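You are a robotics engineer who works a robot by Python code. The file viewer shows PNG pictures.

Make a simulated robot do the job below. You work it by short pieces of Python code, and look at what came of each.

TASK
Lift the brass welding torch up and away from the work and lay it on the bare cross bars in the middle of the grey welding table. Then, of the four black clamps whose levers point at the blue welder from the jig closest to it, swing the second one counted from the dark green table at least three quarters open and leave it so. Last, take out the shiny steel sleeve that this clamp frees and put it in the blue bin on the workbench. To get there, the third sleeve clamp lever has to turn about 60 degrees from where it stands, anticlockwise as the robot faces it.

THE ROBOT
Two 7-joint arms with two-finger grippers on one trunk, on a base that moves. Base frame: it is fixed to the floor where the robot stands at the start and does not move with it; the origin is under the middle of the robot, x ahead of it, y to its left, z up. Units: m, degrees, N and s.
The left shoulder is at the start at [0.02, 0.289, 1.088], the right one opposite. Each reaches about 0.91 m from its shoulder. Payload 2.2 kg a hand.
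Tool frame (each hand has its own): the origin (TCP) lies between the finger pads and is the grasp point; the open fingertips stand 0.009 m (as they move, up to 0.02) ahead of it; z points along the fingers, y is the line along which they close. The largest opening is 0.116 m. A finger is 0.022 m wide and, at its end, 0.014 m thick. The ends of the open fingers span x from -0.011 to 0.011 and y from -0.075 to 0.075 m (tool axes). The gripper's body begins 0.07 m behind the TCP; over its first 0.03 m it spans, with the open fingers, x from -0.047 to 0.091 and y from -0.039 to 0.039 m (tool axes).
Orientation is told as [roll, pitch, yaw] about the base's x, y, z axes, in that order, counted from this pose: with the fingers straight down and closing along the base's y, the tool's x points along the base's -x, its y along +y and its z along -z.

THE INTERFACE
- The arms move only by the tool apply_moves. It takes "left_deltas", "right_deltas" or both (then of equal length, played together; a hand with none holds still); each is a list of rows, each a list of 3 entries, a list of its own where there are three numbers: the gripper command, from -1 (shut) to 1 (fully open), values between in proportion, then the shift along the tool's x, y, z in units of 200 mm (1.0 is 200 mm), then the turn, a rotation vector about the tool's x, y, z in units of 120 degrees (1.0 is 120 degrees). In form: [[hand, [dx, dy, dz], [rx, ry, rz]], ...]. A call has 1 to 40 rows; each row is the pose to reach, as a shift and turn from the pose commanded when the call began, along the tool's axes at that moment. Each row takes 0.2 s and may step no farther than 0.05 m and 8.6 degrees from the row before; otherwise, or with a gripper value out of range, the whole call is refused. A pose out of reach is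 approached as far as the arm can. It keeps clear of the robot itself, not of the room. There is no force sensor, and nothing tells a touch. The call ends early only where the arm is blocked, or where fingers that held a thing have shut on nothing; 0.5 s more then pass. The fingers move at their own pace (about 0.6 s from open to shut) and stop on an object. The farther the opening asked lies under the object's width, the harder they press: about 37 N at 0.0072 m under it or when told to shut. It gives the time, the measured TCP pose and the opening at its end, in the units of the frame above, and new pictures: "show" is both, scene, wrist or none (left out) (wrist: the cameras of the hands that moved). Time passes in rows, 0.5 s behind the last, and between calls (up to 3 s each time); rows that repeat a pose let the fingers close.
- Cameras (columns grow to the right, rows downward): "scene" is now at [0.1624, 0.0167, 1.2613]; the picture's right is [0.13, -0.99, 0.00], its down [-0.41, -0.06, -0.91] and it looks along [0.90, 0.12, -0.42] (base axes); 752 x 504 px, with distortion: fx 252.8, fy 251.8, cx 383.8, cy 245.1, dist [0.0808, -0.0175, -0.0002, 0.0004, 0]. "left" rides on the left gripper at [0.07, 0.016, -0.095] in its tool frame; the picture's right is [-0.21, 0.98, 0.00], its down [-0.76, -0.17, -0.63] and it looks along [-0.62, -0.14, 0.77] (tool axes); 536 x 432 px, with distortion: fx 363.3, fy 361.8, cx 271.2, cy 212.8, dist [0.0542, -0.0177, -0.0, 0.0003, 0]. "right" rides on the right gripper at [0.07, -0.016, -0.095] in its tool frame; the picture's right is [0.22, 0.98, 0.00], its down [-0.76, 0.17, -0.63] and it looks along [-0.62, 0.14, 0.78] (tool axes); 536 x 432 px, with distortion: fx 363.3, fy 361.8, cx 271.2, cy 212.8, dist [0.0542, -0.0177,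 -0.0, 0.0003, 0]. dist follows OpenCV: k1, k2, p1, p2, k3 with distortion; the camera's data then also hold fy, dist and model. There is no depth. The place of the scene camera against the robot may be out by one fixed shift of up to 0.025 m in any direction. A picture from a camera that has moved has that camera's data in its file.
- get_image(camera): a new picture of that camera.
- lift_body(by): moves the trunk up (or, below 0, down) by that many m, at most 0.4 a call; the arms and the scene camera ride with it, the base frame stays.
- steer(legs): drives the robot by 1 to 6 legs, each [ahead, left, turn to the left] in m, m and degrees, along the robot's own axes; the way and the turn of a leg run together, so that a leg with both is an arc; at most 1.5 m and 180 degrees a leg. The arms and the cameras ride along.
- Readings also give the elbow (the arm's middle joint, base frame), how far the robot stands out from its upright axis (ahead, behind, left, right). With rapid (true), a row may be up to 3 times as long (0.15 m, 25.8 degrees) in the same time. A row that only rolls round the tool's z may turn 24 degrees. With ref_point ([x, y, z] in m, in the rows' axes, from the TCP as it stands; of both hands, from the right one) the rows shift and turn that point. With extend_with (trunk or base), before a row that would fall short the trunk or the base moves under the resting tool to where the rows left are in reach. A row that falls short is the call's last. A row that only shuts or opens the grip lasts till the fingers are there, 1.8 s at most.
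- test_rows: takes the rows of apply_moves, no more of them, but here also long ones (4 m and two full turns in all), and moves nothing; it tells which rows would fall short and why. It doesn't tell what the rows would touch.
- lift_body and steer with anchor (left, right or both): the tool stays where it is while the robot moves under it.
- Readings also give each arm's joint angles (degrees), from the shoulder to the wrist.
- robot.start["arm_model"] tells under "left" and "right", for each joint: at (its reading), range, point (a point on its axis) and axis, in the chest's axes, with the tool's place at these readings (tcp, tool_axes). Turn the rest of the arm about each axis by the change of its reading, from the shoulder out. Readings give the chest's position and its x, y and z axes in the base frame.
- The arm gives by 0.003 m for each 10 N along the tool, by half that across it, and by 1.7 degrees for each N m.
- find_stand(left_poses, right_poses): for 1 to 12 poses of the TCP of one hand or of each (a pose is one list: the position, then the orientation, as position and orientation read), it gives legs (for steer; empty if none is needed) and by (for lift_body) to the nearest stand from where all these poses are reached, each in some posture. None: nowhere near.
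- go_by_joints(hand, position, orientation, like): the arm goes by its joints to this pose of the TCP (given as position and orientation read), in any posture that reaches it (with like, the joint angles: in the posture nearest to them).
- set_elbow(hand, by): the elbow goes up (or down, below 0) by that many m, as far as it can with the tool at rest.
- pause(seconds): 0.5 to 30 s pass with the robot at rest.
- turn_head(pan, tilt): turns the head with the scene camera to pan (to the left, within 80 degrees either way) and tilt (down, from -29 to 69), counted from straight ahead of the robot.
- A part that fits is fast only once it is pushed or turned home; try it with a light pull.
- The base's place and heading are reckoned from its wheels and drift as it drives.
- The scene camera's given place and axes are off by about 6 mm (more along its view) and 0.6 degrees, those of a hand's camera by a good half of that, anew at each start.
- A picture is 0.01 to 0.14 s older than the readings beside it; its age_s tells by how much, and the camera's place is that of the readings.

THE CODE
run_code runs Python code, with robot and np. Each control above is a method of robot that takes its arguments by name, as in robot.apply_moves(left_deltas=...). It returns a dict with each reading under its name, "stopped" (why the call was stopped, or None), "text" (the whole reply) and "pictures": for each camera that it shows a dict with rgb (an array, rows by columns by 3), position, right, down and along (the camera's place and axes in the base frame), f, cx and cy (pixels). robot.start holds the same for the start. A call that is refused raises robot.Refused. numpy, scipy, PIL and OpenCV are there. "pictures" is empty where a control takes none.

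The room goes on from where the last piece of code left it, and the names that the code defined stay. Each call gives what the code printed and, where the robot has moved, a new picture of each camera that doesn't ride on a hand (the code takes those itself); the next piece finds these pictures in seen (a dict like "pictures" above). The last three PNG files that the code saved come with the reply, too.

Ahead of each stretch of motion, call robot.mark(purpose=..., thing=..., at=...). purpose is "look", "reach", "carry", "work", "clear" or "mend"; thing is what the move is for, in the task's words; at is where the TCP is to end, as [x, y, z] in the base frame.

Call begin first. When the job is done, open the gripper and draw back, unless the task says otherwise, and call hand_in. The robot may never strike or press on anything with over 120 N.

Request:
begin()

```text
The code runs in /workdir/runs/start0.
time: 0.0
left_position: [0.5364, 0.3025, 0.9381]
left_orientation: [0.1, -0.1, -0.1]
left_opening: 0.1143
left_joint angles: [142.3, -0.9, -2.8, 96.0, 3.3, -46.2, -4.0]
left_elbow: [0.2649, 0.2838, 1.3572]
right_position: [0.3697, -0.1539, 0.9316]
right_orientation: [0.0, 0.0, 0.0]
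right_opening: 0.1147
right_joint angles: [155.3, 0.6, 25.0, 126.0, -19.9, -33.0, 39.6]
right_elbow: [0.1947, -0.2804, 1.407]
trunk travel left (down, up): [-0.232, 0.258]
robot x, y, heading: [-0.0038, 0.0018, -0.0]
stands out: [0.584, 0.307, 0.377, 0.353]
chest position: [0.004, 0.0003, 1.0866]
chest axes: [[1.0, 0.0, -0.0038], [0.0, 1.0, -0.0006], [0.0038, 0.0006, 1.0]]
head pan, tilt: [7.6, 24.3]
at 0 s; pictures: scene
```

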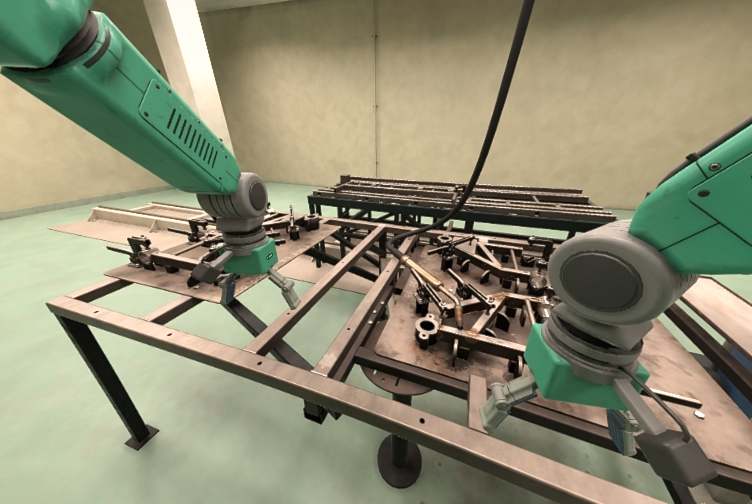

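```python
from PIL import Image
import cv2, json
print(robot.start.keys())
print(robot.start['text'])
print(robot.start['arm_model'])
def save(p,name,scale=1,box=None):
    im=Image.fromarray(p['rgb'])
    if box: im=im.crop(box)
    if scale!=1: im=im.resize((int(im.width*scale),int(im.height*scale)),Image.LANCZOS)
    im.save(name)
P={}
for c in ['scene','left','right']:
    r=robot.get_image(camera=c)
    P[c]=r['pictures'][c]
    print({k:v for k,v in P[c].items() if k!='rgb'})
save(P['scene'],'s.png',2)
save(P['left'],'l.png',2)
save(P['right'],'r.png',2)
```

```text
dict_keys(['stopped', 'text', 'time', 'left_position', 'left_orientation', 'left_opening', 'left_joint angles', 'left_elbow', 'right_position', 'right_orientation', 'right_opening', 'right_joint angles', 'right_elbow', 'trunk travel left (down, up)', 'robot x, y, heading', 'stands out', 'chest position', 'chest axes', 'head pan, tilt', 'pictures', 'arm_model'])
time: 0.0
left_position: [0.5364, 0.3025, 0.9381]
left_orientation: [0.1, -0.1, -0.1]
left_opening: 0.1143
left_joint angles: [142.3, -0.9, -2.8, 96.0, 3.3, -46.2, -4.0]
left_elbow: [0.2649, 0.2838, 1.3572]
right_position: [0.3697, -0.1539, 0.9316]
right_orientation: [0.0, 0.0, 0.0]
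right_opening: 0.1147
right_joint angles: [155.3, 0.6, 25.0, 126.0, -19.9, -33.0, 39.6]
right_elbow: [0.1947, -0.2804, 1.407]
trunk travel left (down, up): [-0.232, 0.258]
robot x, y, heading: [-0.0038, 0.0018, -0.0]
stands out: [0.584, 0.307, 0.377, 0.353]
chest position: [0.004, 0.0003, 1.0866]
chest axes: [[1.0, 0.0, -0.0038], [0.0, 1.0, -0.0006], [0.0038, 0.0006, 1.0]]
head pan, tilt: [7.6, 24.3]
{'left': {'at': [142.3, -0.87, -2.79, 95.97, 3.32, -46.21, -3.98], 'range': [[-66.0, 170.0], [-23.0, 147.0], [-147.0, 147.0], [2.0, 144.0], [-164.0, 164.0], [-115.0, 115.0], [-172.0, 172.0]], 'point': [[0.0158, 0.215, 0.0012], [0.0158, 0.288, 0.0013], [0.0823, 0.2863, 0.0879], [0.2621, 0.2838, 0.2711], [0.3616, 0.2889, 0.22], [0.5274, 0.3004, 0.0632], [0.5278, 0.3005, 0.0082]], 'axis': [[0.0, -1.0, -0.0006], [-0.7936, -0.0003, 0.6085], [-0.6084, 0.0156, -0.7935], [-0.0295, 0.9987, 0.0423], [-0.7255, -0.0504, 0.6864], [0.0693, -0.9976, -0.0001], [-0.0076, -0.0006, 1.0]], 'slides': [False, False, False, False, False, False, False], 'tcp': [0.529, 0.3006, -0.1444], 'tool_axes': [[-1.0, 0.0002, -0.0076], [0.0002, 1.0, 0.0006], [0.0076, 0.0006, -1.0]]}, 'right': {'at': [155.29, 0.56, 25.0, 125.96, -19.95, -33.03, 39.63], 'range': [[-66.0, 170.0], [-23.0, 147.0], [-147.0, 147.0], [2.0, 144.0], [-164.0, 164.0], [-115.0, 115.0], [-172.0, 172.0]], 'point': [[0.0159, -0.2162, 0.001], [0.0159, -0.2892, 0.0009], [0.0611, -0.2903, 0.1003], [0.1926, -0.2797, 0.3205], [0.264, -0.2347, 0.2469], [0.3612, -0.1552, 0.0561], [0.3616, -0.1551, 0.0011]], 'axis': [[0.0, -1.0, -0.0006], [0.91, 0.0002, -0.4146], [0.4146, -0.0102, 0.91], [-0.381, 0.9061, 0.1838], [0.4254, 0.3483, -0.8353], [0.6382, -0.7699, 0.004], [0.0069, 0.0005, -1.0]], 'slides': [False, False, False, False, False, False, False],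 'tcp': [0.3626, -0.1551, -0.1515], 'tool_axes': [[-1.0, -0.0006, -0.0069], [-0.0006, 1.0, 0.0005], [0.0069, 0.0005, -1.0]]}}
{'position': array([0.1624, 0.0167, 1.2613]), 'right': array([ 1.328e-01, -9.911e-01,  1.000e-04]), 'down': array([-0.4118, -0.0552, -0.9096]), 'along': array([ 0.9015,  0.1208, -0.4155]), 'f': 252.8, 'cx': 383.8, 'cy': 245.1, 'fy': 251.8, 'dist': array([ 0.0808, -0.0175, -0.0002,  0.0004,  0.    ]), 'model': 'radial', 'age_s': 0.089}
{'position': array([0.4669, 0.3182, 1.0343]), 'right': array([2.152e-01, 9.766e-01, 6.000e-04]), 'down': array([ 0.7564, -0.167 ,  0.6325]), 'along': array([ 0.6178, -0.1357, -0.7746]), 'f': 363.3, 'cx': 271.2, 'cy': 212.8, 'fy': 361.8, 'dist': array([ 0.0542, -0.0177, -0.    ,  0.0003,  0.    ]), 'model': 'radial', 'age_s': 0.081}
{'position': array([ 0.3   , -0.1679,  1.0264]), 'right': array([-2.147e-01,  9.767e-01, -6.000e-04]), 'down': array([0.7569, 0.1668, 0.6319]), 'along': array([ 0.6173,  0.1353, -0.7751]), 'f': 363.3, 'cx': 271.2, 'cy': 212.8, 'fy': 361.8, 'dist': array([ 0.0542, -0.0177, -0.    ,  0.0003,  0.    ]), 'model': 'radial', 'age_s': 0.108}
at 0 s; pictures: s.png, l.png, r.png
```

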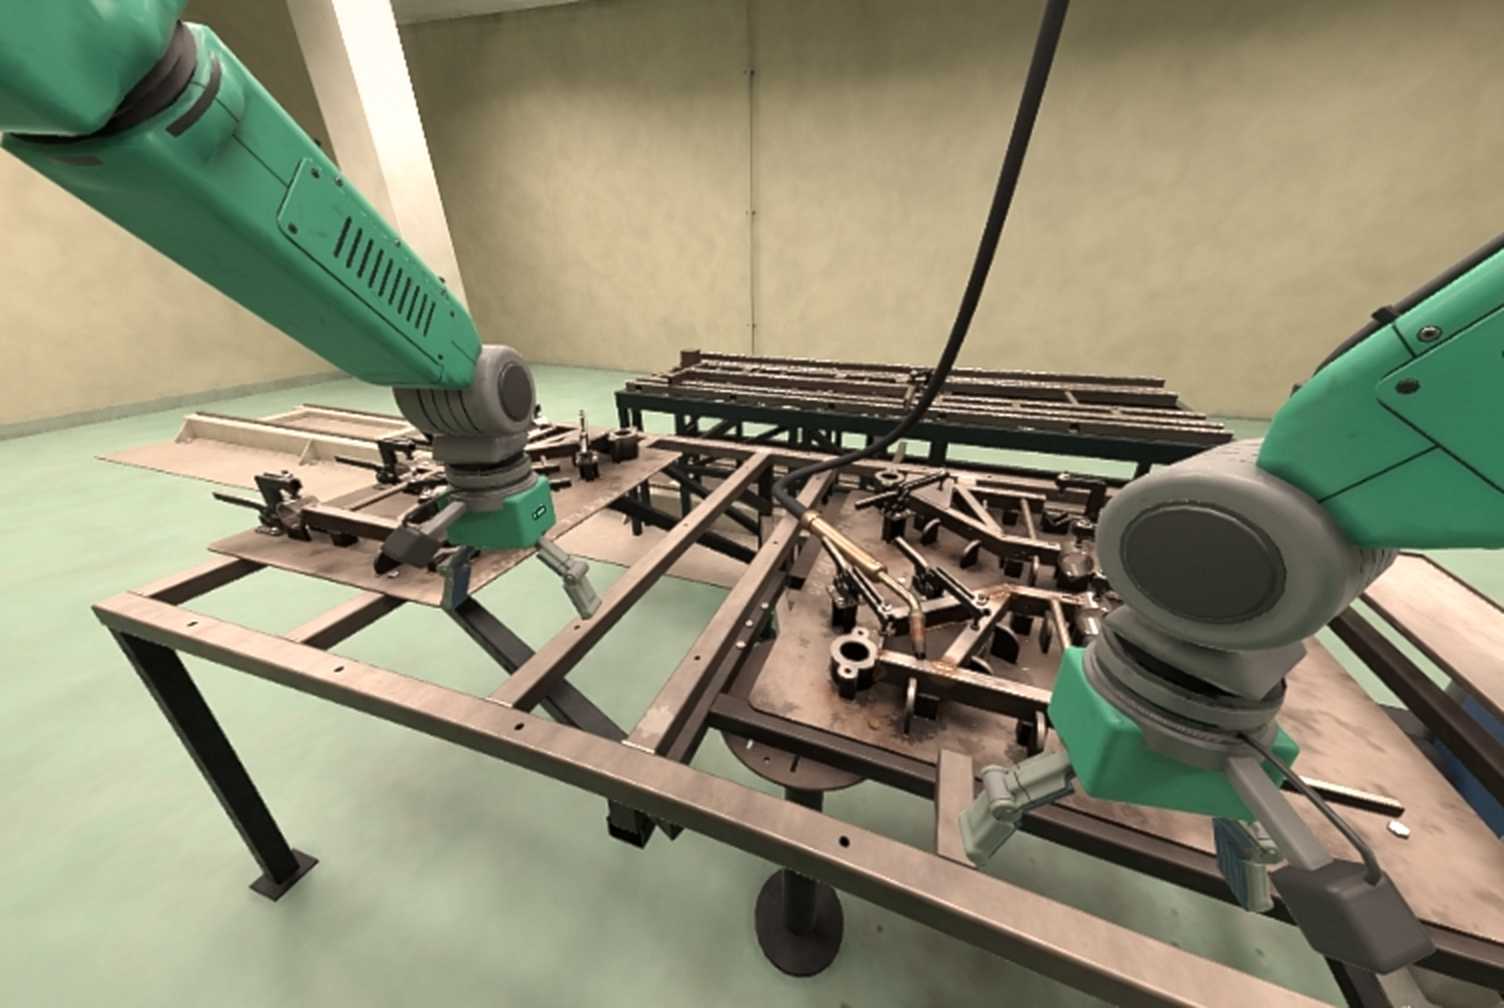

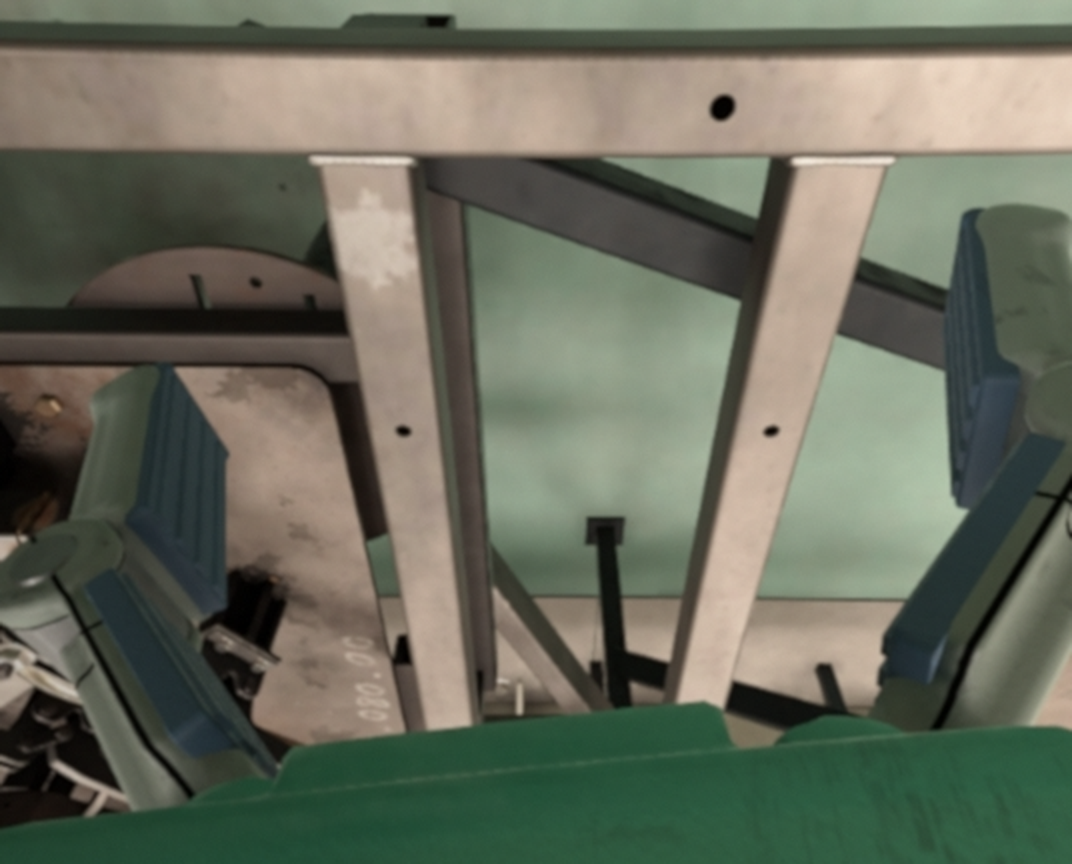

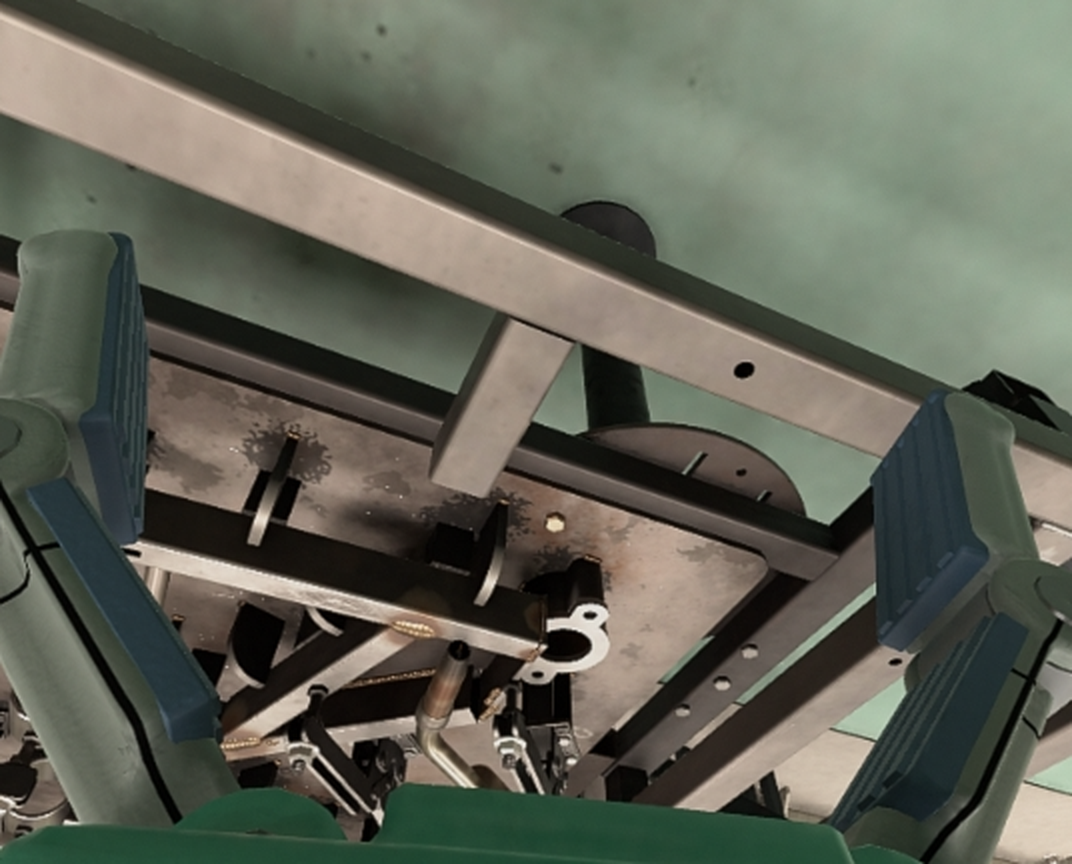

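```python
robot.mark(purpose="look", thing="blue welder and blue bin", at=[0.3697,-0.1539,0.9316])
r=robot.turn_head(pan=-65,tilt=22)
A=r['pictures']['scene']; save(A,'a.png',2)
print(r['text'])
```

```text
time: 1.9
left_position: [0.5365, 0.3029, 0.9384]
left_orientation: [0.0, 0.0, -0.1]
left_opening: 0.1143
left_joint angles: [142.3, -0.8, -2.8, 95.9, 3.3, -46.4, -4.0]
left_elbow: [0.2649, 0.2838, 1.3572]
right_position: [0.3697, -0.1536, 0.9313]
right_orientation: [-0.1, 0.1, 0.0]
right_opening: 0.1147
right_joint angles: [155.2, 0.5, 25.0, 125.9, -19.9, -33.1, 39.6]
right_elbow: [0.2008, -0.2786, 1.4081]
trunk travel left (down, up): [-0.232, 0.258]
robot x, y, heading: [-0.0038, 0.0018, -0.0]
stands out: [0.585, 0.307, 0.377, 0.353]
chest position: [0.004, 0.0002, 1.0866]
chest axes: [[1.0, 0.0, -0.0038], [0.0, 1.0, -0.0005], [0.0038, 0.0005, 1.0]]
head pan, tilt: [-65.0, 22.0]
at 2 s; pictures: scene, a.png
```

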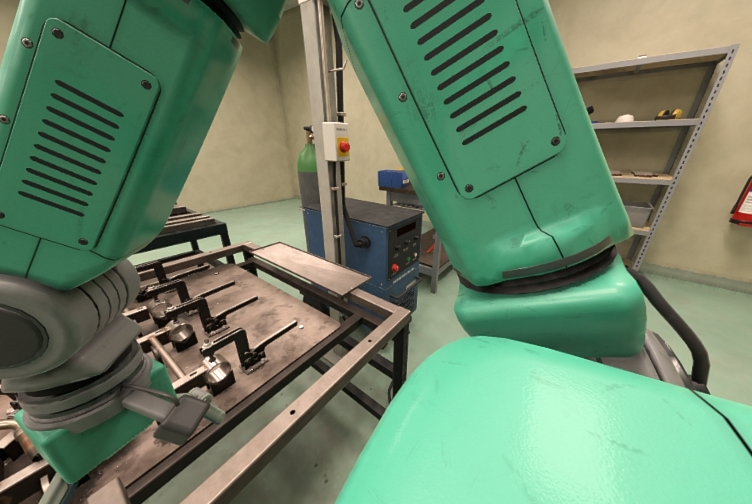

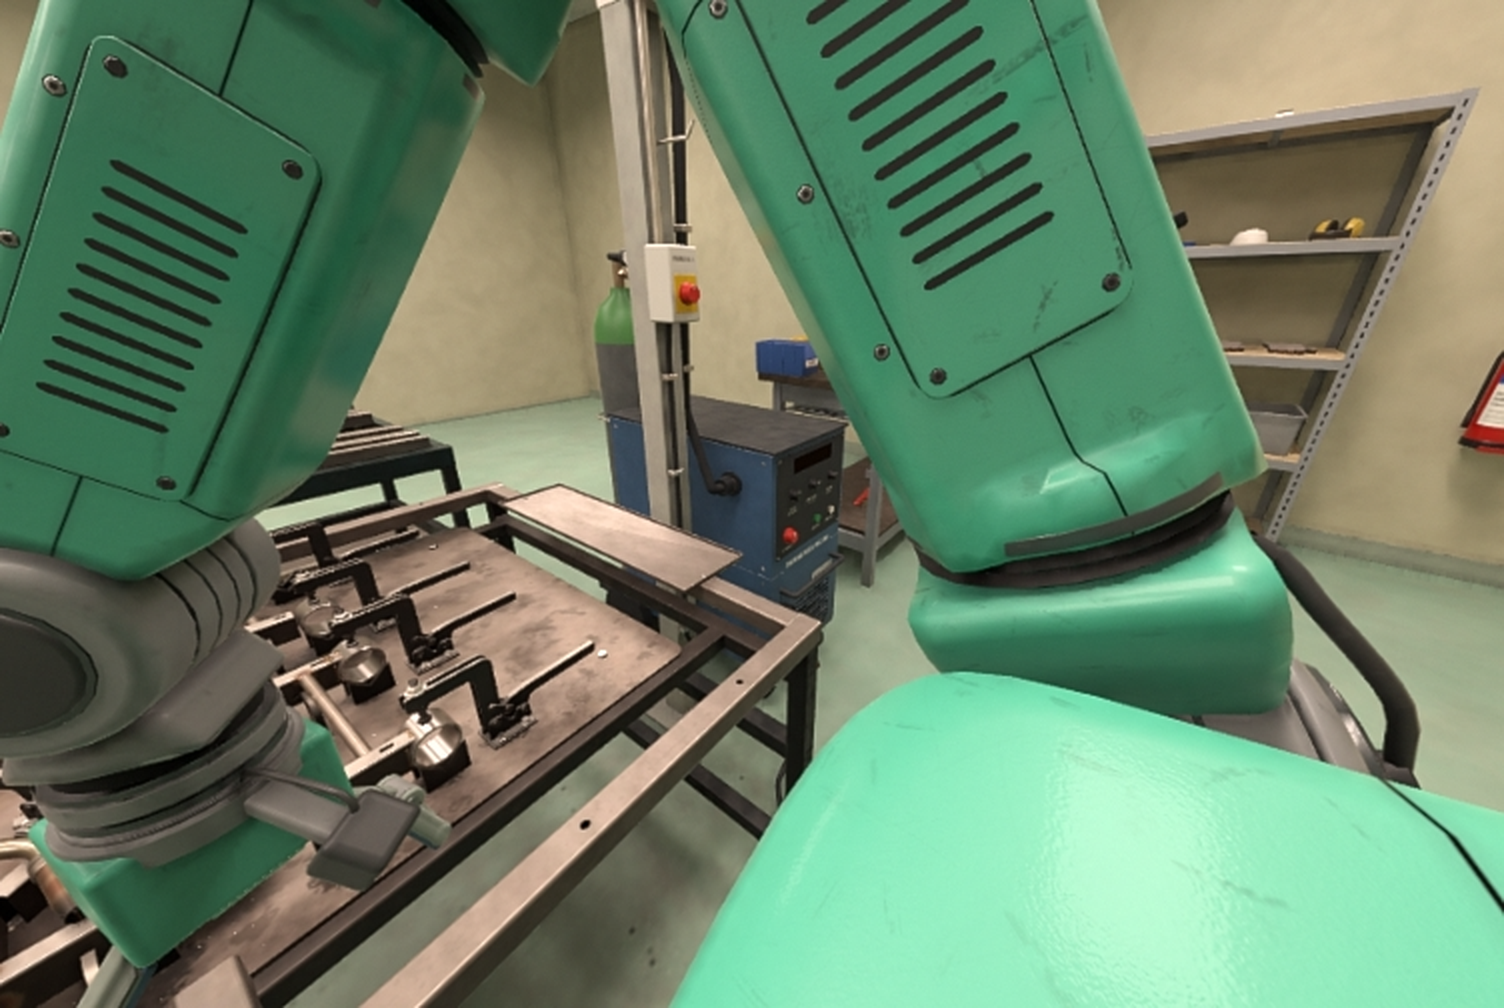

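```python
from scipy.spatial.transform import Rotation as Rot
np.set_printoptions(precision=4,suppress=True)
def K(p): return np.array([[p['f'],0,p['cx']],[0,p.get('fy',p['f']),p['cy']],[0,0,1]])
def Rc(p): return np.array([p['right'],p['down'],p['along']]).T
def ray(p,uv):
    x=cv2.undistortPointsIter(np.array([[uv]],float),K(p),np.array(p['dist'],float),None,None,(cv2.TERM_CRITERIA_COUNT|cv2.TERM_CRITERIA_EPS,100,1e-9))[0,0]
    d=Rc(p)@np.array([x[0],x[1],1]); return np.array(p['position']),d/np.linalg.norm(d)
def proj(p,X):
    X=np.atleast_2d(np.array(X,float)); c=(X-p['position'])@Rc(p)
    return cv2.projectPoints(c,np.zeros(3),np.zeros(3),K(p),np.array(p['dist'],float))[0].reshape(-1,2)
def onz(p,uv,z):
    o,d=ray(p,uv); return o+d*(z-o[2])/d[2]
def tri(*obs):
    Am=np.zeros((3,3));b=np.zeros(3);rs=[ray(p,uv) for p,uv in obs]
    for o,d in rs:
        M=np.eye(3)-np.outer(d,d);Am+=M;b+=M@o
    X=np.linalg.solve(Am,b)
    return X,[round(float(np.linalg.norm(np.cross(X-o,d))),4) for o,d in rs]
from PIL import ImageDraw
def crop(p,name,box,scale,pts=None,grid=20):
    im=Image.fromarray(p['rgb']).crop(box); im=im.resize((int(im.width*scale),int(im.height*scale)),Image.BICUBIC)
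    d=ImageDraw.Draw(im)
    if grid:
        for u in range((box[0]//grid+1)*grid,box[2],grid):
            x=(u-box[0]+0.5)*scale; d.line([x,0,x,8],fill=(255,255,0)); d.text((x+2,8),str(u),fill=(255,255,0))
        for v in range((box[1]//grid+1)*grid,box[3],grid):
            y=(v-box[1]+0.5)*scale; d.line([0,y,8,y],fill=(255,255,0)); d.text((10,y-5),str(v),fill=(255,255,0))
    if pts is not None:
        for u,v in pts:
            x=(u-box[0]+0.5)*scale;y=(v-box[1]+0.5)*scale; d.ellipse([x-2,y-2,x+2,y+2],fill=(0,255,255))
    im.save(name)
crop(P['scene'],'s.png',(360,200,560,380),7)
crop(P['right'],'r.png',(130,260,330,420),6)
crop(A,'a.png',(110,230,340,420),6)
S0,L0,R0=P['scene'],P['left'],P['right']
# holes
print(tri((S0,(422,420.5)),(R0,(371.5,184.7))))
print(tri((S0,(259.5,363)),(L0,(361,53.5))))
print(tri((S0,(348,328.5)),(L0,(201.5,215)),(R0,(447.5,330.5))))
print(tri((S0,(288,313)),(L0,(385.5,215))))
```

```text
(array([ 0.4996, -0.016 ,  0.71  ]), [0.0066, 0.0066])
(array([0.5583, 0.3639, 0.7562]), [0.0012, 0.0012])
(array([0.709 , 0.189 , 0.7238]), [0.0132, 0.0069, 0.0074])
(array([0.7157, 0.3761, 0.7646]), [0.0058, 0.0058])
at 2 s; pictures: s.png, r.png, a.png
```

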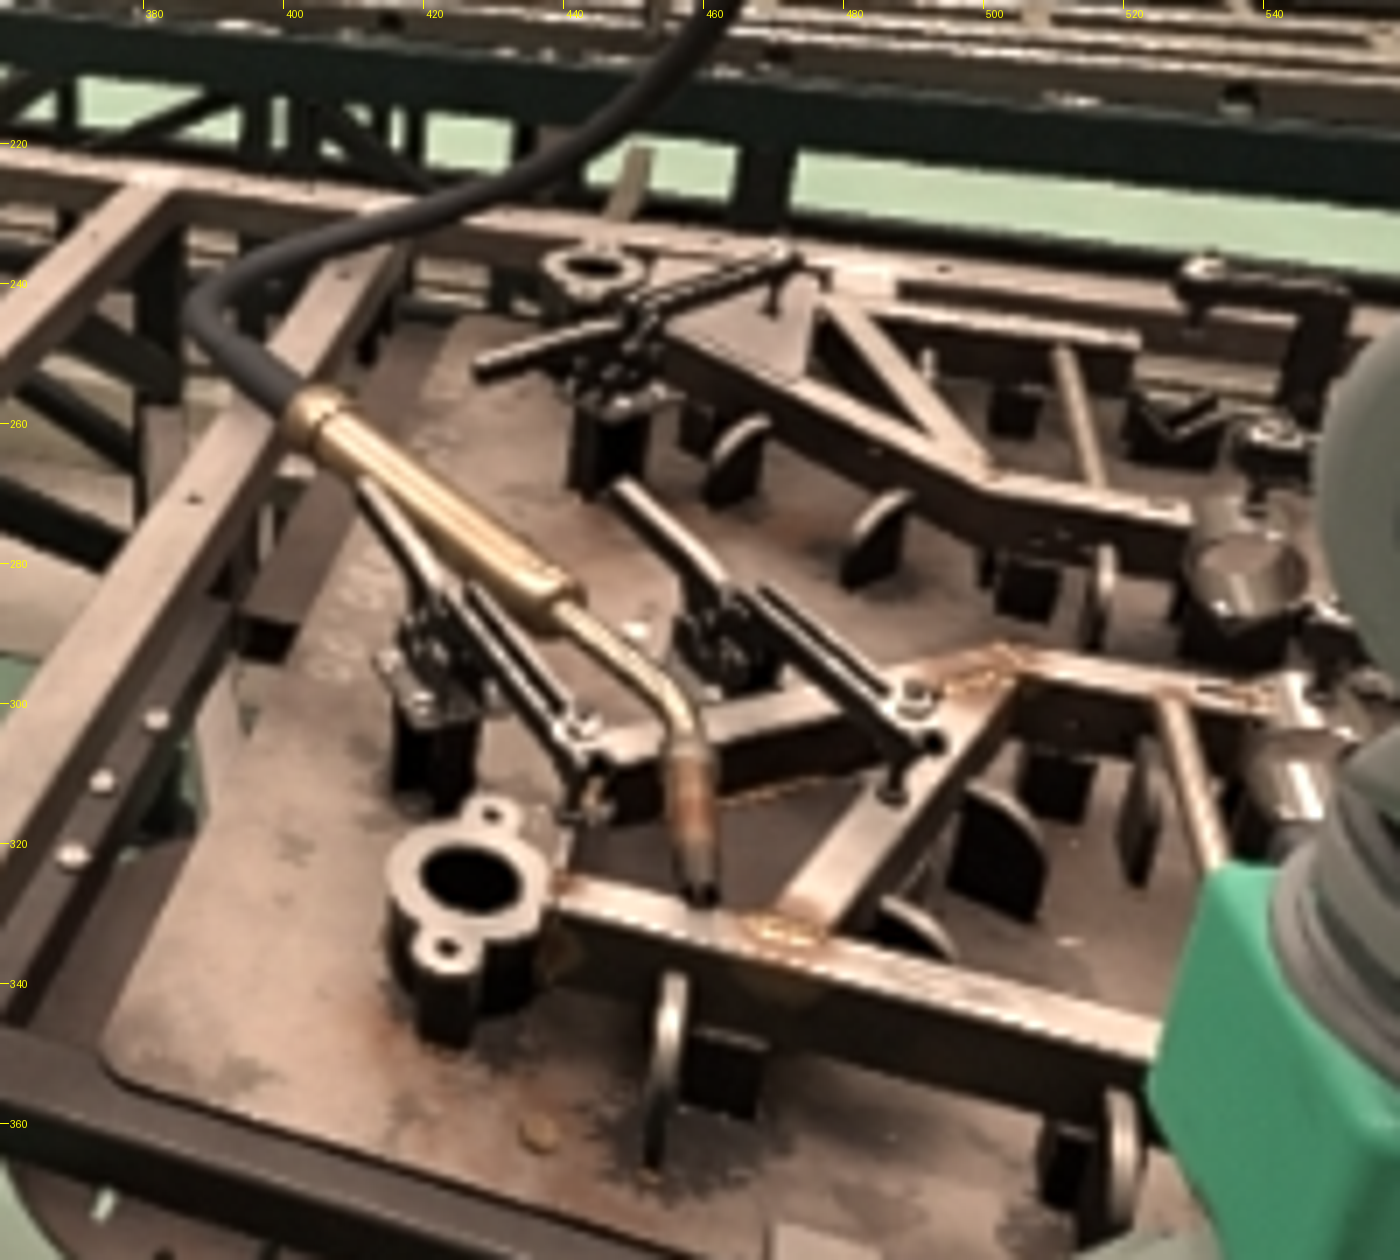

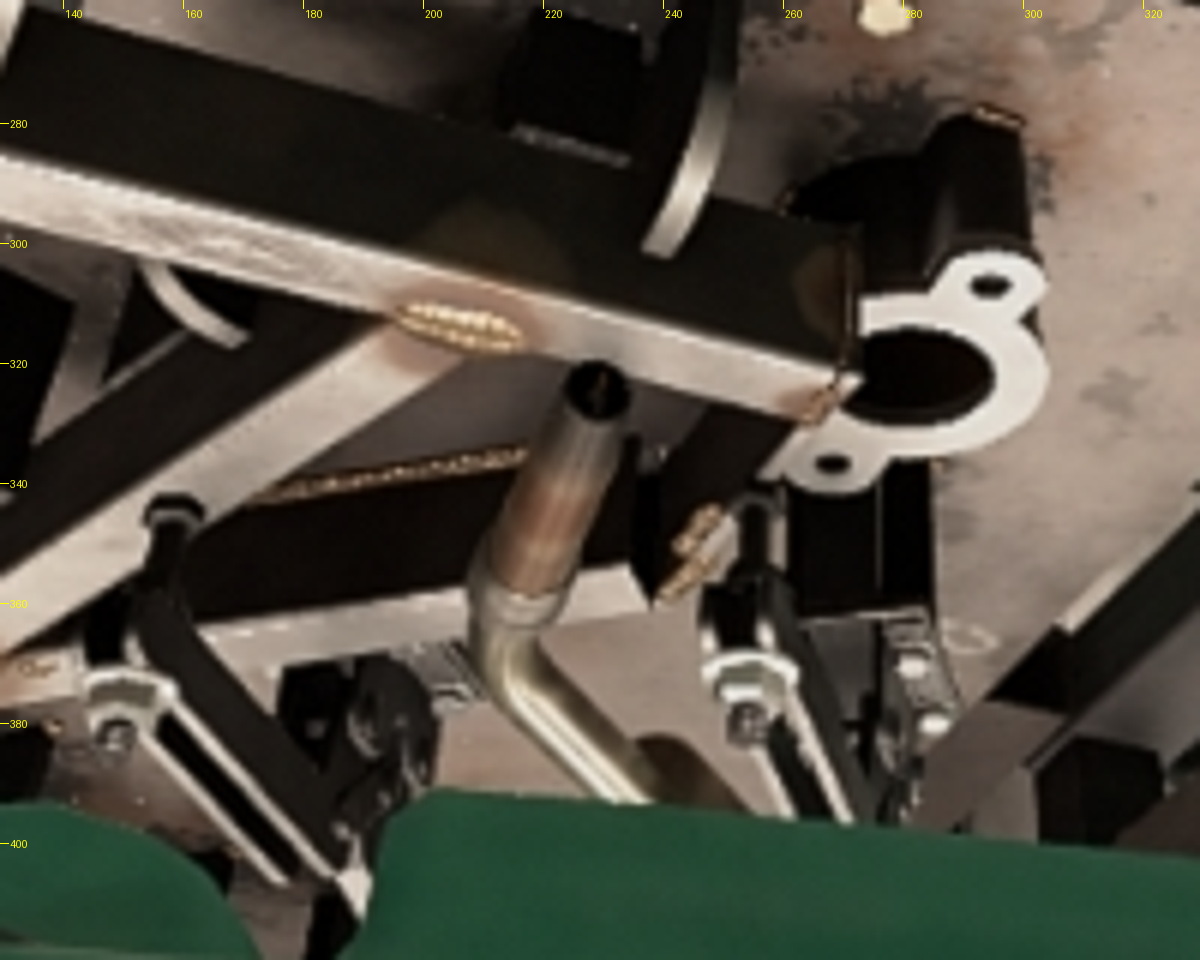

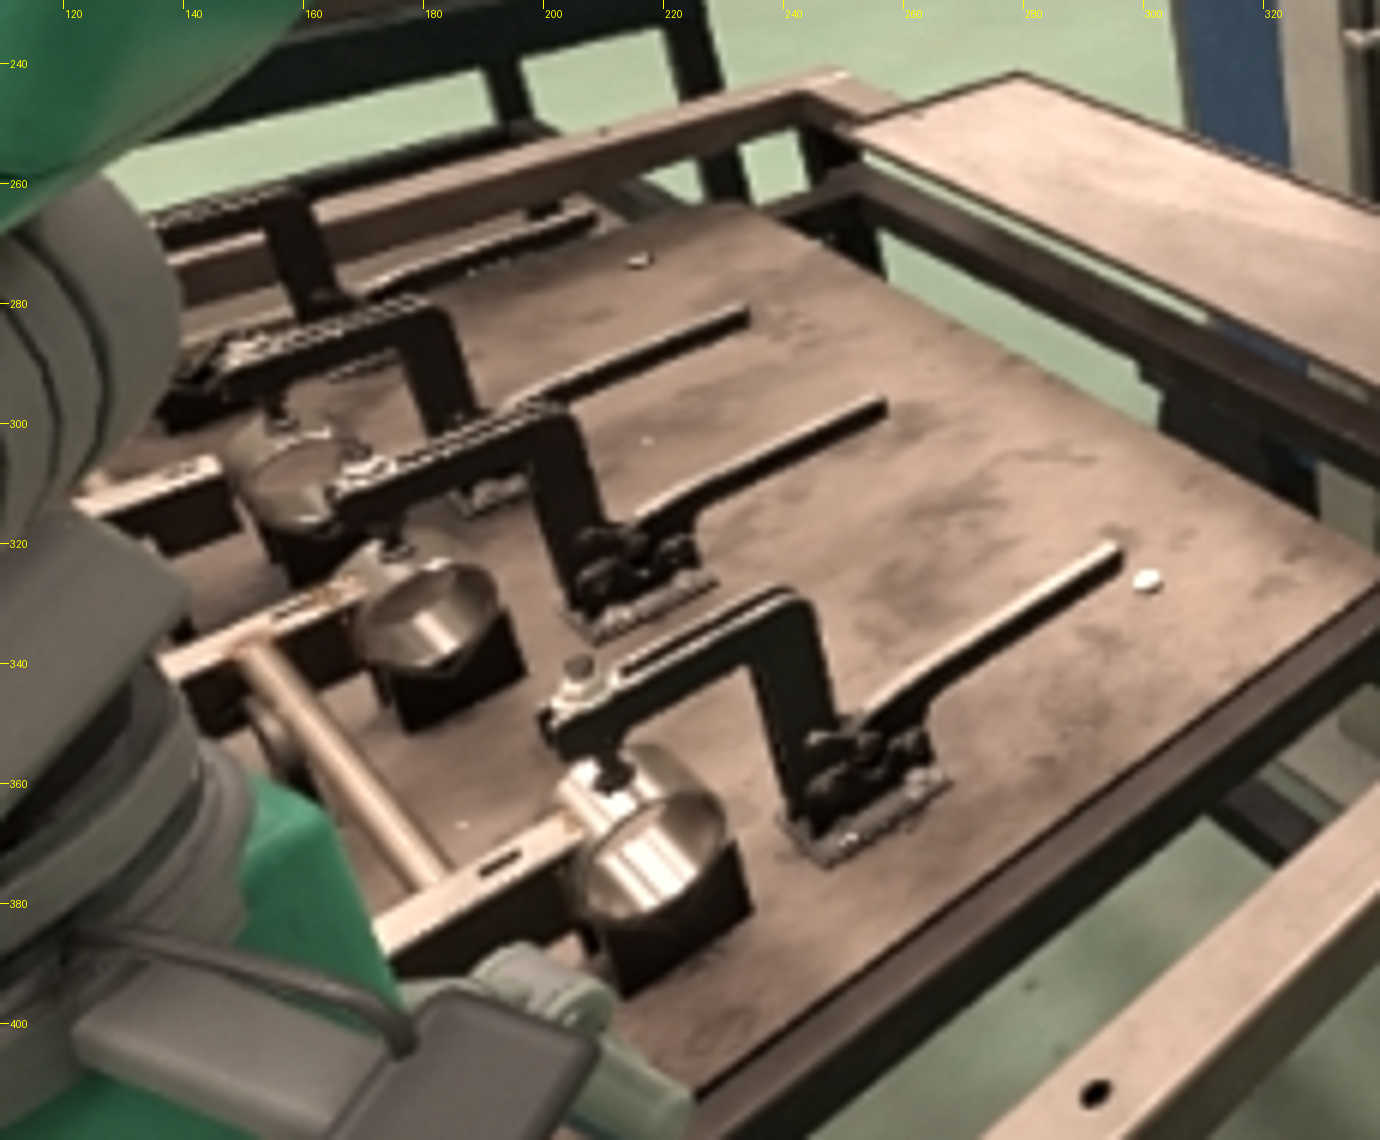

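```python
crop(S0,'s.png',(170,230,400,400),6)
crop(S0,'s2.png',(400,330,730,500),4)
crop(R0,'r.png',(230,150,536,400),4)
```

```text
at 2 s; pictures: s.png, s2.png, r.png
```

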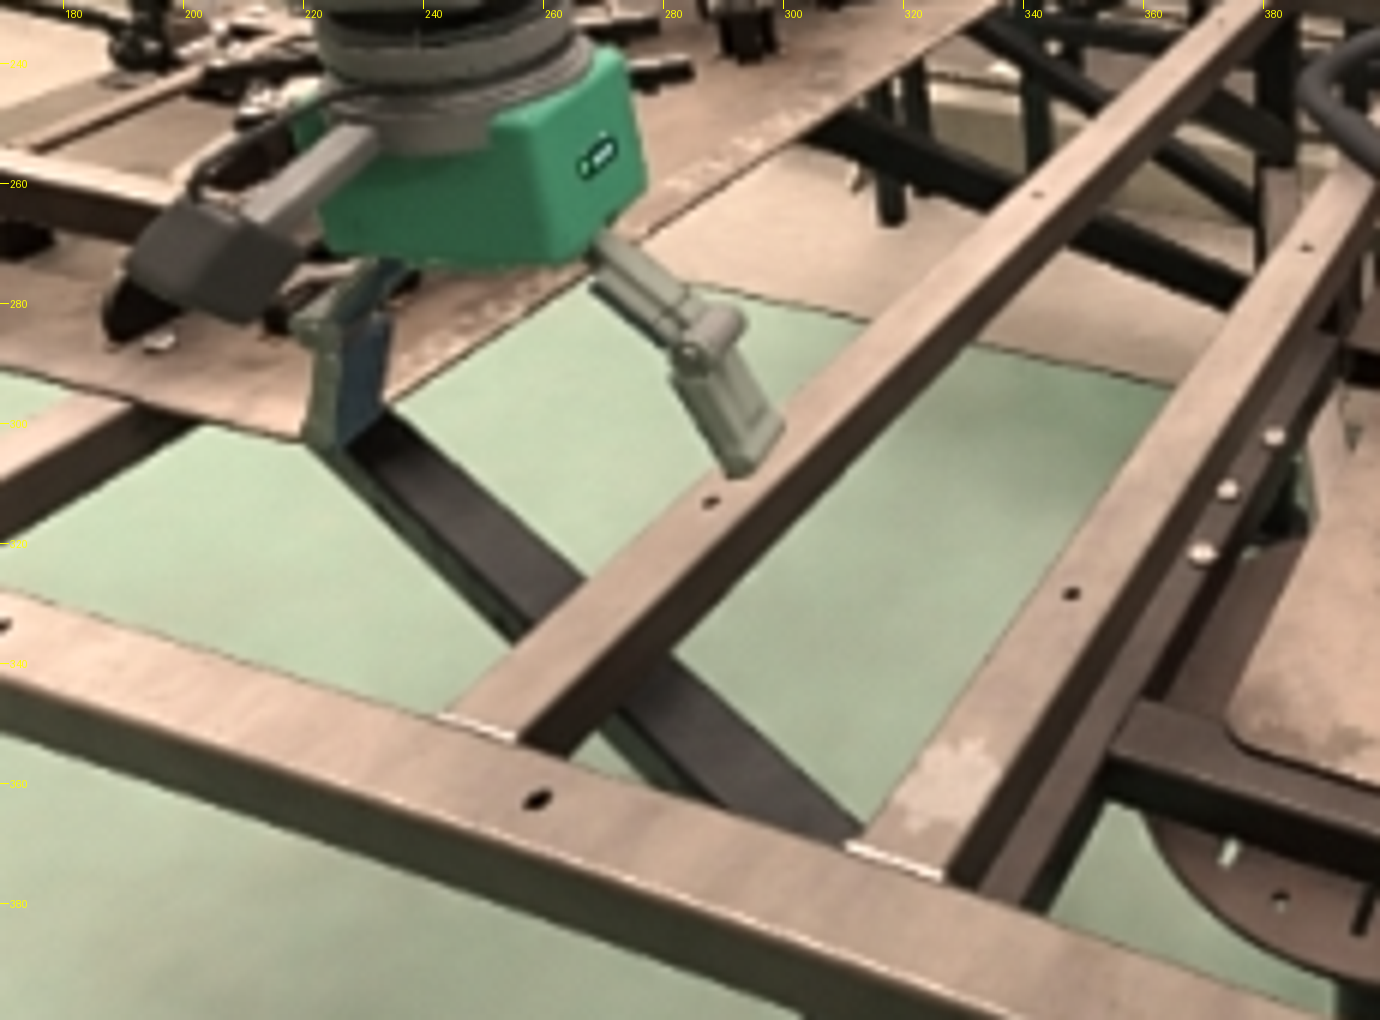

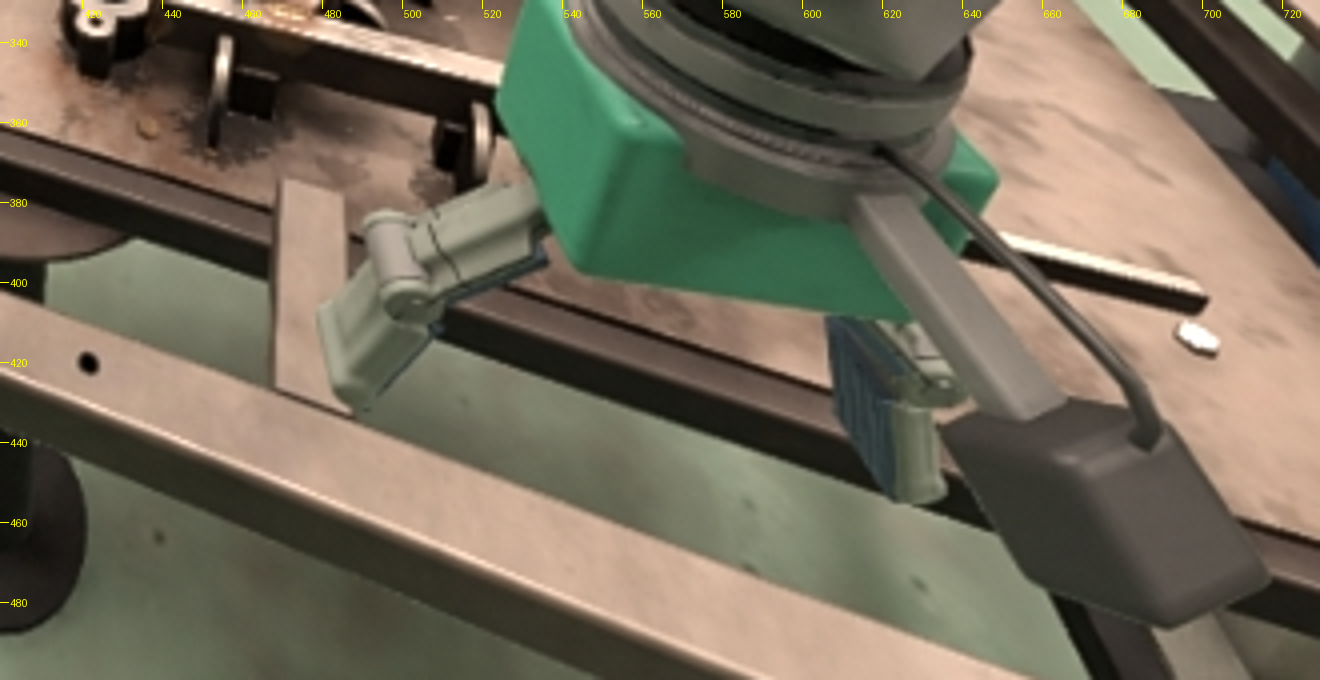

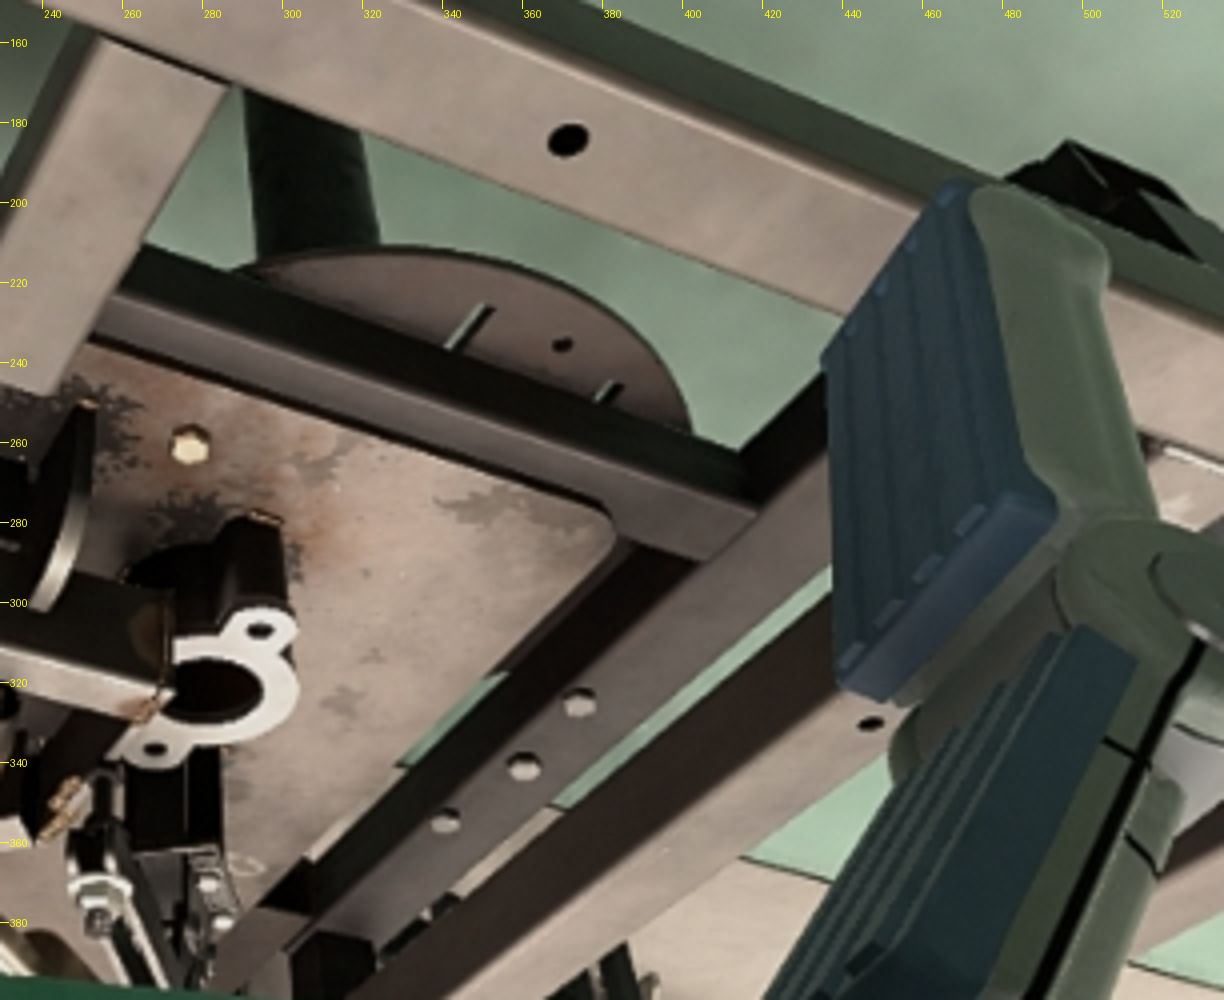

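```python
from scipy.optimize import least_squares
S0['cam']='S';A['cam']='S';L0['cam']='L';R0['cam']='R'
S0['hd']=0;A['hd']=0
OBS={
'h1':[(S0,(259.2,362.7)),(L0,(360.7,53.2))],
'h2':[(S0,(288,313.2)),(L0,(385.2,215))],
'h3':[(S0,(348.2,328.5)),(L0,(201.2,214.8)),(R0,(447.2,330.5))],
'h4':[(S0,(421.5,420.3)),(R0,(371.5,184.5))],
'stool':[(S0,(383,379)),(L0,(127.4,141)),(R0,(370,235.7))],
'bolt':[(S0,(436.5,361)),(R0,(277,261)),(L0,(24.5,202))],
'f1':[(S0,(423.4,334.8)),(R0,(294.5,307))],
'f2':[(S0,(429.6,315.9)),(R0,(268.3,336.7))],
'b1':[(S0,(369.8,321.8)),(R0,(374.5,325.5))],
'b2':[(S0,(374.1,311.2)),(R0,(360.5,341.3))],
'b3':[(S0,(381.9,302.3)),(R0,(340.8,354.8))],
'tip':[(S0,(459.9,327.1)),(R0,(229,324.5))],
'w1':[(S0,(242.5,348.5)),(L0,(446.5,80))],
'w2':[(S0,(255.8,352.7)),(L0,(395,80))],
'w3':[(S0,(310.5,370.5)),(L0,(207,80))],
'w4':[(S0,(326.7,375.5)),(L0,(154.5,80))],
'nut1':[(S0,(442,301.8)),(R0,(253.8,380.5))],
'nut2':[(S0,(490.5,297.5)),(R0,(148.5,382.5))],
}
def corr(p,c):
    i={'S':0,'L':6,'R':12}[p['cam']]
    q=dict(p); R=Rc(p)
    q['position']=np.array(p['position'])+R@c[i:i+3]
    if p['cam']=='S': q['position']=q['position']+Rot.from_euler('z',p.get('hd',0),degrees=True).apply(c[18:21])
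    R2=R@Rot.from_rotvec(c[i+3:i+6]).as_matrix()
    q['right'],q['down'],q['along']=R2.T
    return q
def BA(OBS,planes=(),c0=None):
    names=list(OBS); X0=np.array([tri(*OBS[n])[0] for n in names])
    sig=np.array([.004,.004,.006]+[.007]*3+([.002,.002,.003]+[.004]*3)*2+[.012]*3)
    def f(x):
        c=x[:21];X=dict(zip(names,x[21:].reshape(-1,3)));res=[c/sig];cache={}
        for n in names:
            for p,uv in OBS[n]:
                if id(p) not in cache: cache[id(p)]=corr(p,c)
                res.append((proj(cache[id(p)],X[n])[0]-uv)/0.5)
        for pl in planes:
            z=np.array([X[n][2] for n in pl]);res.append((z-z.mean())/0.0005)
        return np.concatenate(res)
    s=least_squares(f,np.r_[np.zeros(21) if c0 is None else c0,X0.ravel()],x_scale=0.01,loss='soft_l1',f_scale=2)
    cov=np.linalg.inv(s.jac.T@s.jac);sd=np.sqrt(np.diag(cov))
    print('cost',s.cost,len(s.fun)); print(s.x[:21].reshape(-1,3))
    X=dict(zip(names,s.x[21:].reshape(-1,3)))
    for i,n in enumerate(names): print(n,X[n],sd[21+3*i:24+3*i],[np.round(proj(corr(p,s.x[:21]),X[n])[0]-uv,1).tolist() for p,uv in OBS[n]])
    return s.x[:21],X
C,X=BA(OBS,[['h1','h2','h3','h4'],['w1','w2','w3','w4'],['b1','b2','b3'],['f1','f2']])
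```

```text
cost 8.626133984837722 112
[[ 0.0006  0.0012  0.    ]
 [-0.0061  0.004   0.0013]
 [ 0.      0.0011  0.    ]
 [-0.0027 -0.0004 -0.0052]
 [ 0.0004 -0.0007 -0.0002]
 [-0.0013  0.0023  0.0023]
 [-0.0038 -0.0057 -0.0111]]
h1 [0.5702 0.3695 0.7202] [0.0025 0.0027 0.0033] [[0.1, 0.2], [0.0, 0.0]]
h2 [0.7498 0.3866 0.7202] [0.0039 0.003  0.0033] [[0.2, -0.1], [0.1, -0.1]]
h3 [0.7065 0.1847 0.72  ] [0.0033 0.0021 0.0032] [[0.0, -0.0], [-0.1, -0.1], [0.0, 0.3]]
h4 [ 0.485  -0.0216  0.7202] [0.0022 0.0019 0.0033] [[-0.2, -0.1], [-0.1, -0.1]]
stool [0.6595 0.0769 0.5916] [0.0033 0.0021 0.0042] [[0.2, 0.1], [0.1, -0.2], [-0.0, 0.2]]
bolt [ 0.6949 -0.0705  0.6436] [0.0036 0.0024 0.004 ] [[-0.0, 0.2], [0.2, -0.3], [-0.0, 0.5]]
f1 [ 0.7456 -0.0323  0.686 ] [0.0054 0.0024 0.0048] [[-0.1, 0.0], [-0.0, -0.0]]
f2 [ 0.8329 -0.0544  0.686 ] [0.0064 0.0026 0.0048] [[0.2, -0.2], [0.1, -0.1]]
b1 [0.8365 0.1472 0.6334] [0.0064 0.003  0.0055] [[-0.0, 0.0], [-0.0, 0.0]]
b2 [0.8925 0.1413 0.6334] [0.0071 0.0031 0.0055] [[-0.0, 0.2], [-0.0, 0.1]]
b3 [0.9479 0.1202 0.6334] [0.0077 0.003  0.0055] [[-0.1, 0.1], [-0.1, 0.1]]
tip [ 0.737  -0.13    0.7359] [0.0062 0.0025 0.0048] [[-0.1, 0.1], [-0.0, 0.1]]
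w1 [0.609  0.4397 0.7181] [0.0029 0.0032 0.0034] [[-0.1, -0.1], [-0.0, 0.0]]
w2 [0.5993 0.3973 0.7182] [0.0028 0.0029 0.0033] [[-0.0, 0.1], [0.0, 0.0]]
w3 [0.5648 0.2393 0.7181] [0.0025 0.0021 0.0033] [[-0.2, -0.2], [-0.1, 0.0]]
w4 [0.5557 0.1954 0.7182] [0.0024 0.002  0.0033] [[0.2, 0.1], [0.1, -0.0]]
nut1 [ 0.7894 -0.0835  0.7823] [0.0076 0.0025 0.0046] [[0.6, -1.1], [0.3, -0.3]]
nut2 [ 0.8239 -0.224   0.7824] [0.0086 0.0033 0.0049] [[-0.3, 0.3], [-0.1, 0.1]]
at 2 s; pictures: none, as the robot has not moved
```

```python
robot.mark(purpose="look", thing="brass welding torch", at=[0.3697,-0.1539,0.9316])
r=robot.turn_head(pan=-15,tilt=12)
B=r['pictures']['scene'];B['cam']='S';B['hd']=0; save(B,'a.png',2)
print({k:v for k,v in B.items() if k!='rgb'},{k:v for k,v in A.items() if k!='rgb'})
crop(B,'b.png',(250,270,420,410),8)
```

```text
{'position': array([ 0.1623, -0.0315,  1.2876]), 'right': array([-0.2611, -0.9653,  0.0015]), 'down': array([-0.2049,  0.0539, -0.9773]), 'along': array([ 0.9433, -0.2555, -0.2119]), 'f': 252.8, 'cx': 383.8, 'cy': 245.1, 'fy': 251.8, 'dist': array([ 0.0808, -0.0175, -0.0002,  0.0004,  0.    ]), 'model': 'radial', 'age_s': 0.108, 'cam': 'S', 'hd': 0} {'position': array([ 0.0944, -0.1094,  1.2664]), 'right': array([-0.9061, -0.4231,  0.0036]), 'down': array([-0.1623,  0.3395, -0.9265]), 'along': array([ 0.3908, -0.84  , -0.3763]), 'f': 252.8, 'cx': 383.8, 'cy': 245.1, 'fy': 251.8, 'dist': array([ 0.0808, -0.0175, -0.0002,  0.0004,  0.    ]), 'model': 'radial', 'age_s': 0.1, 'cam': 'S', 'hd': 0}
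at 3 s; pictures: scene, a.png, b.png
```

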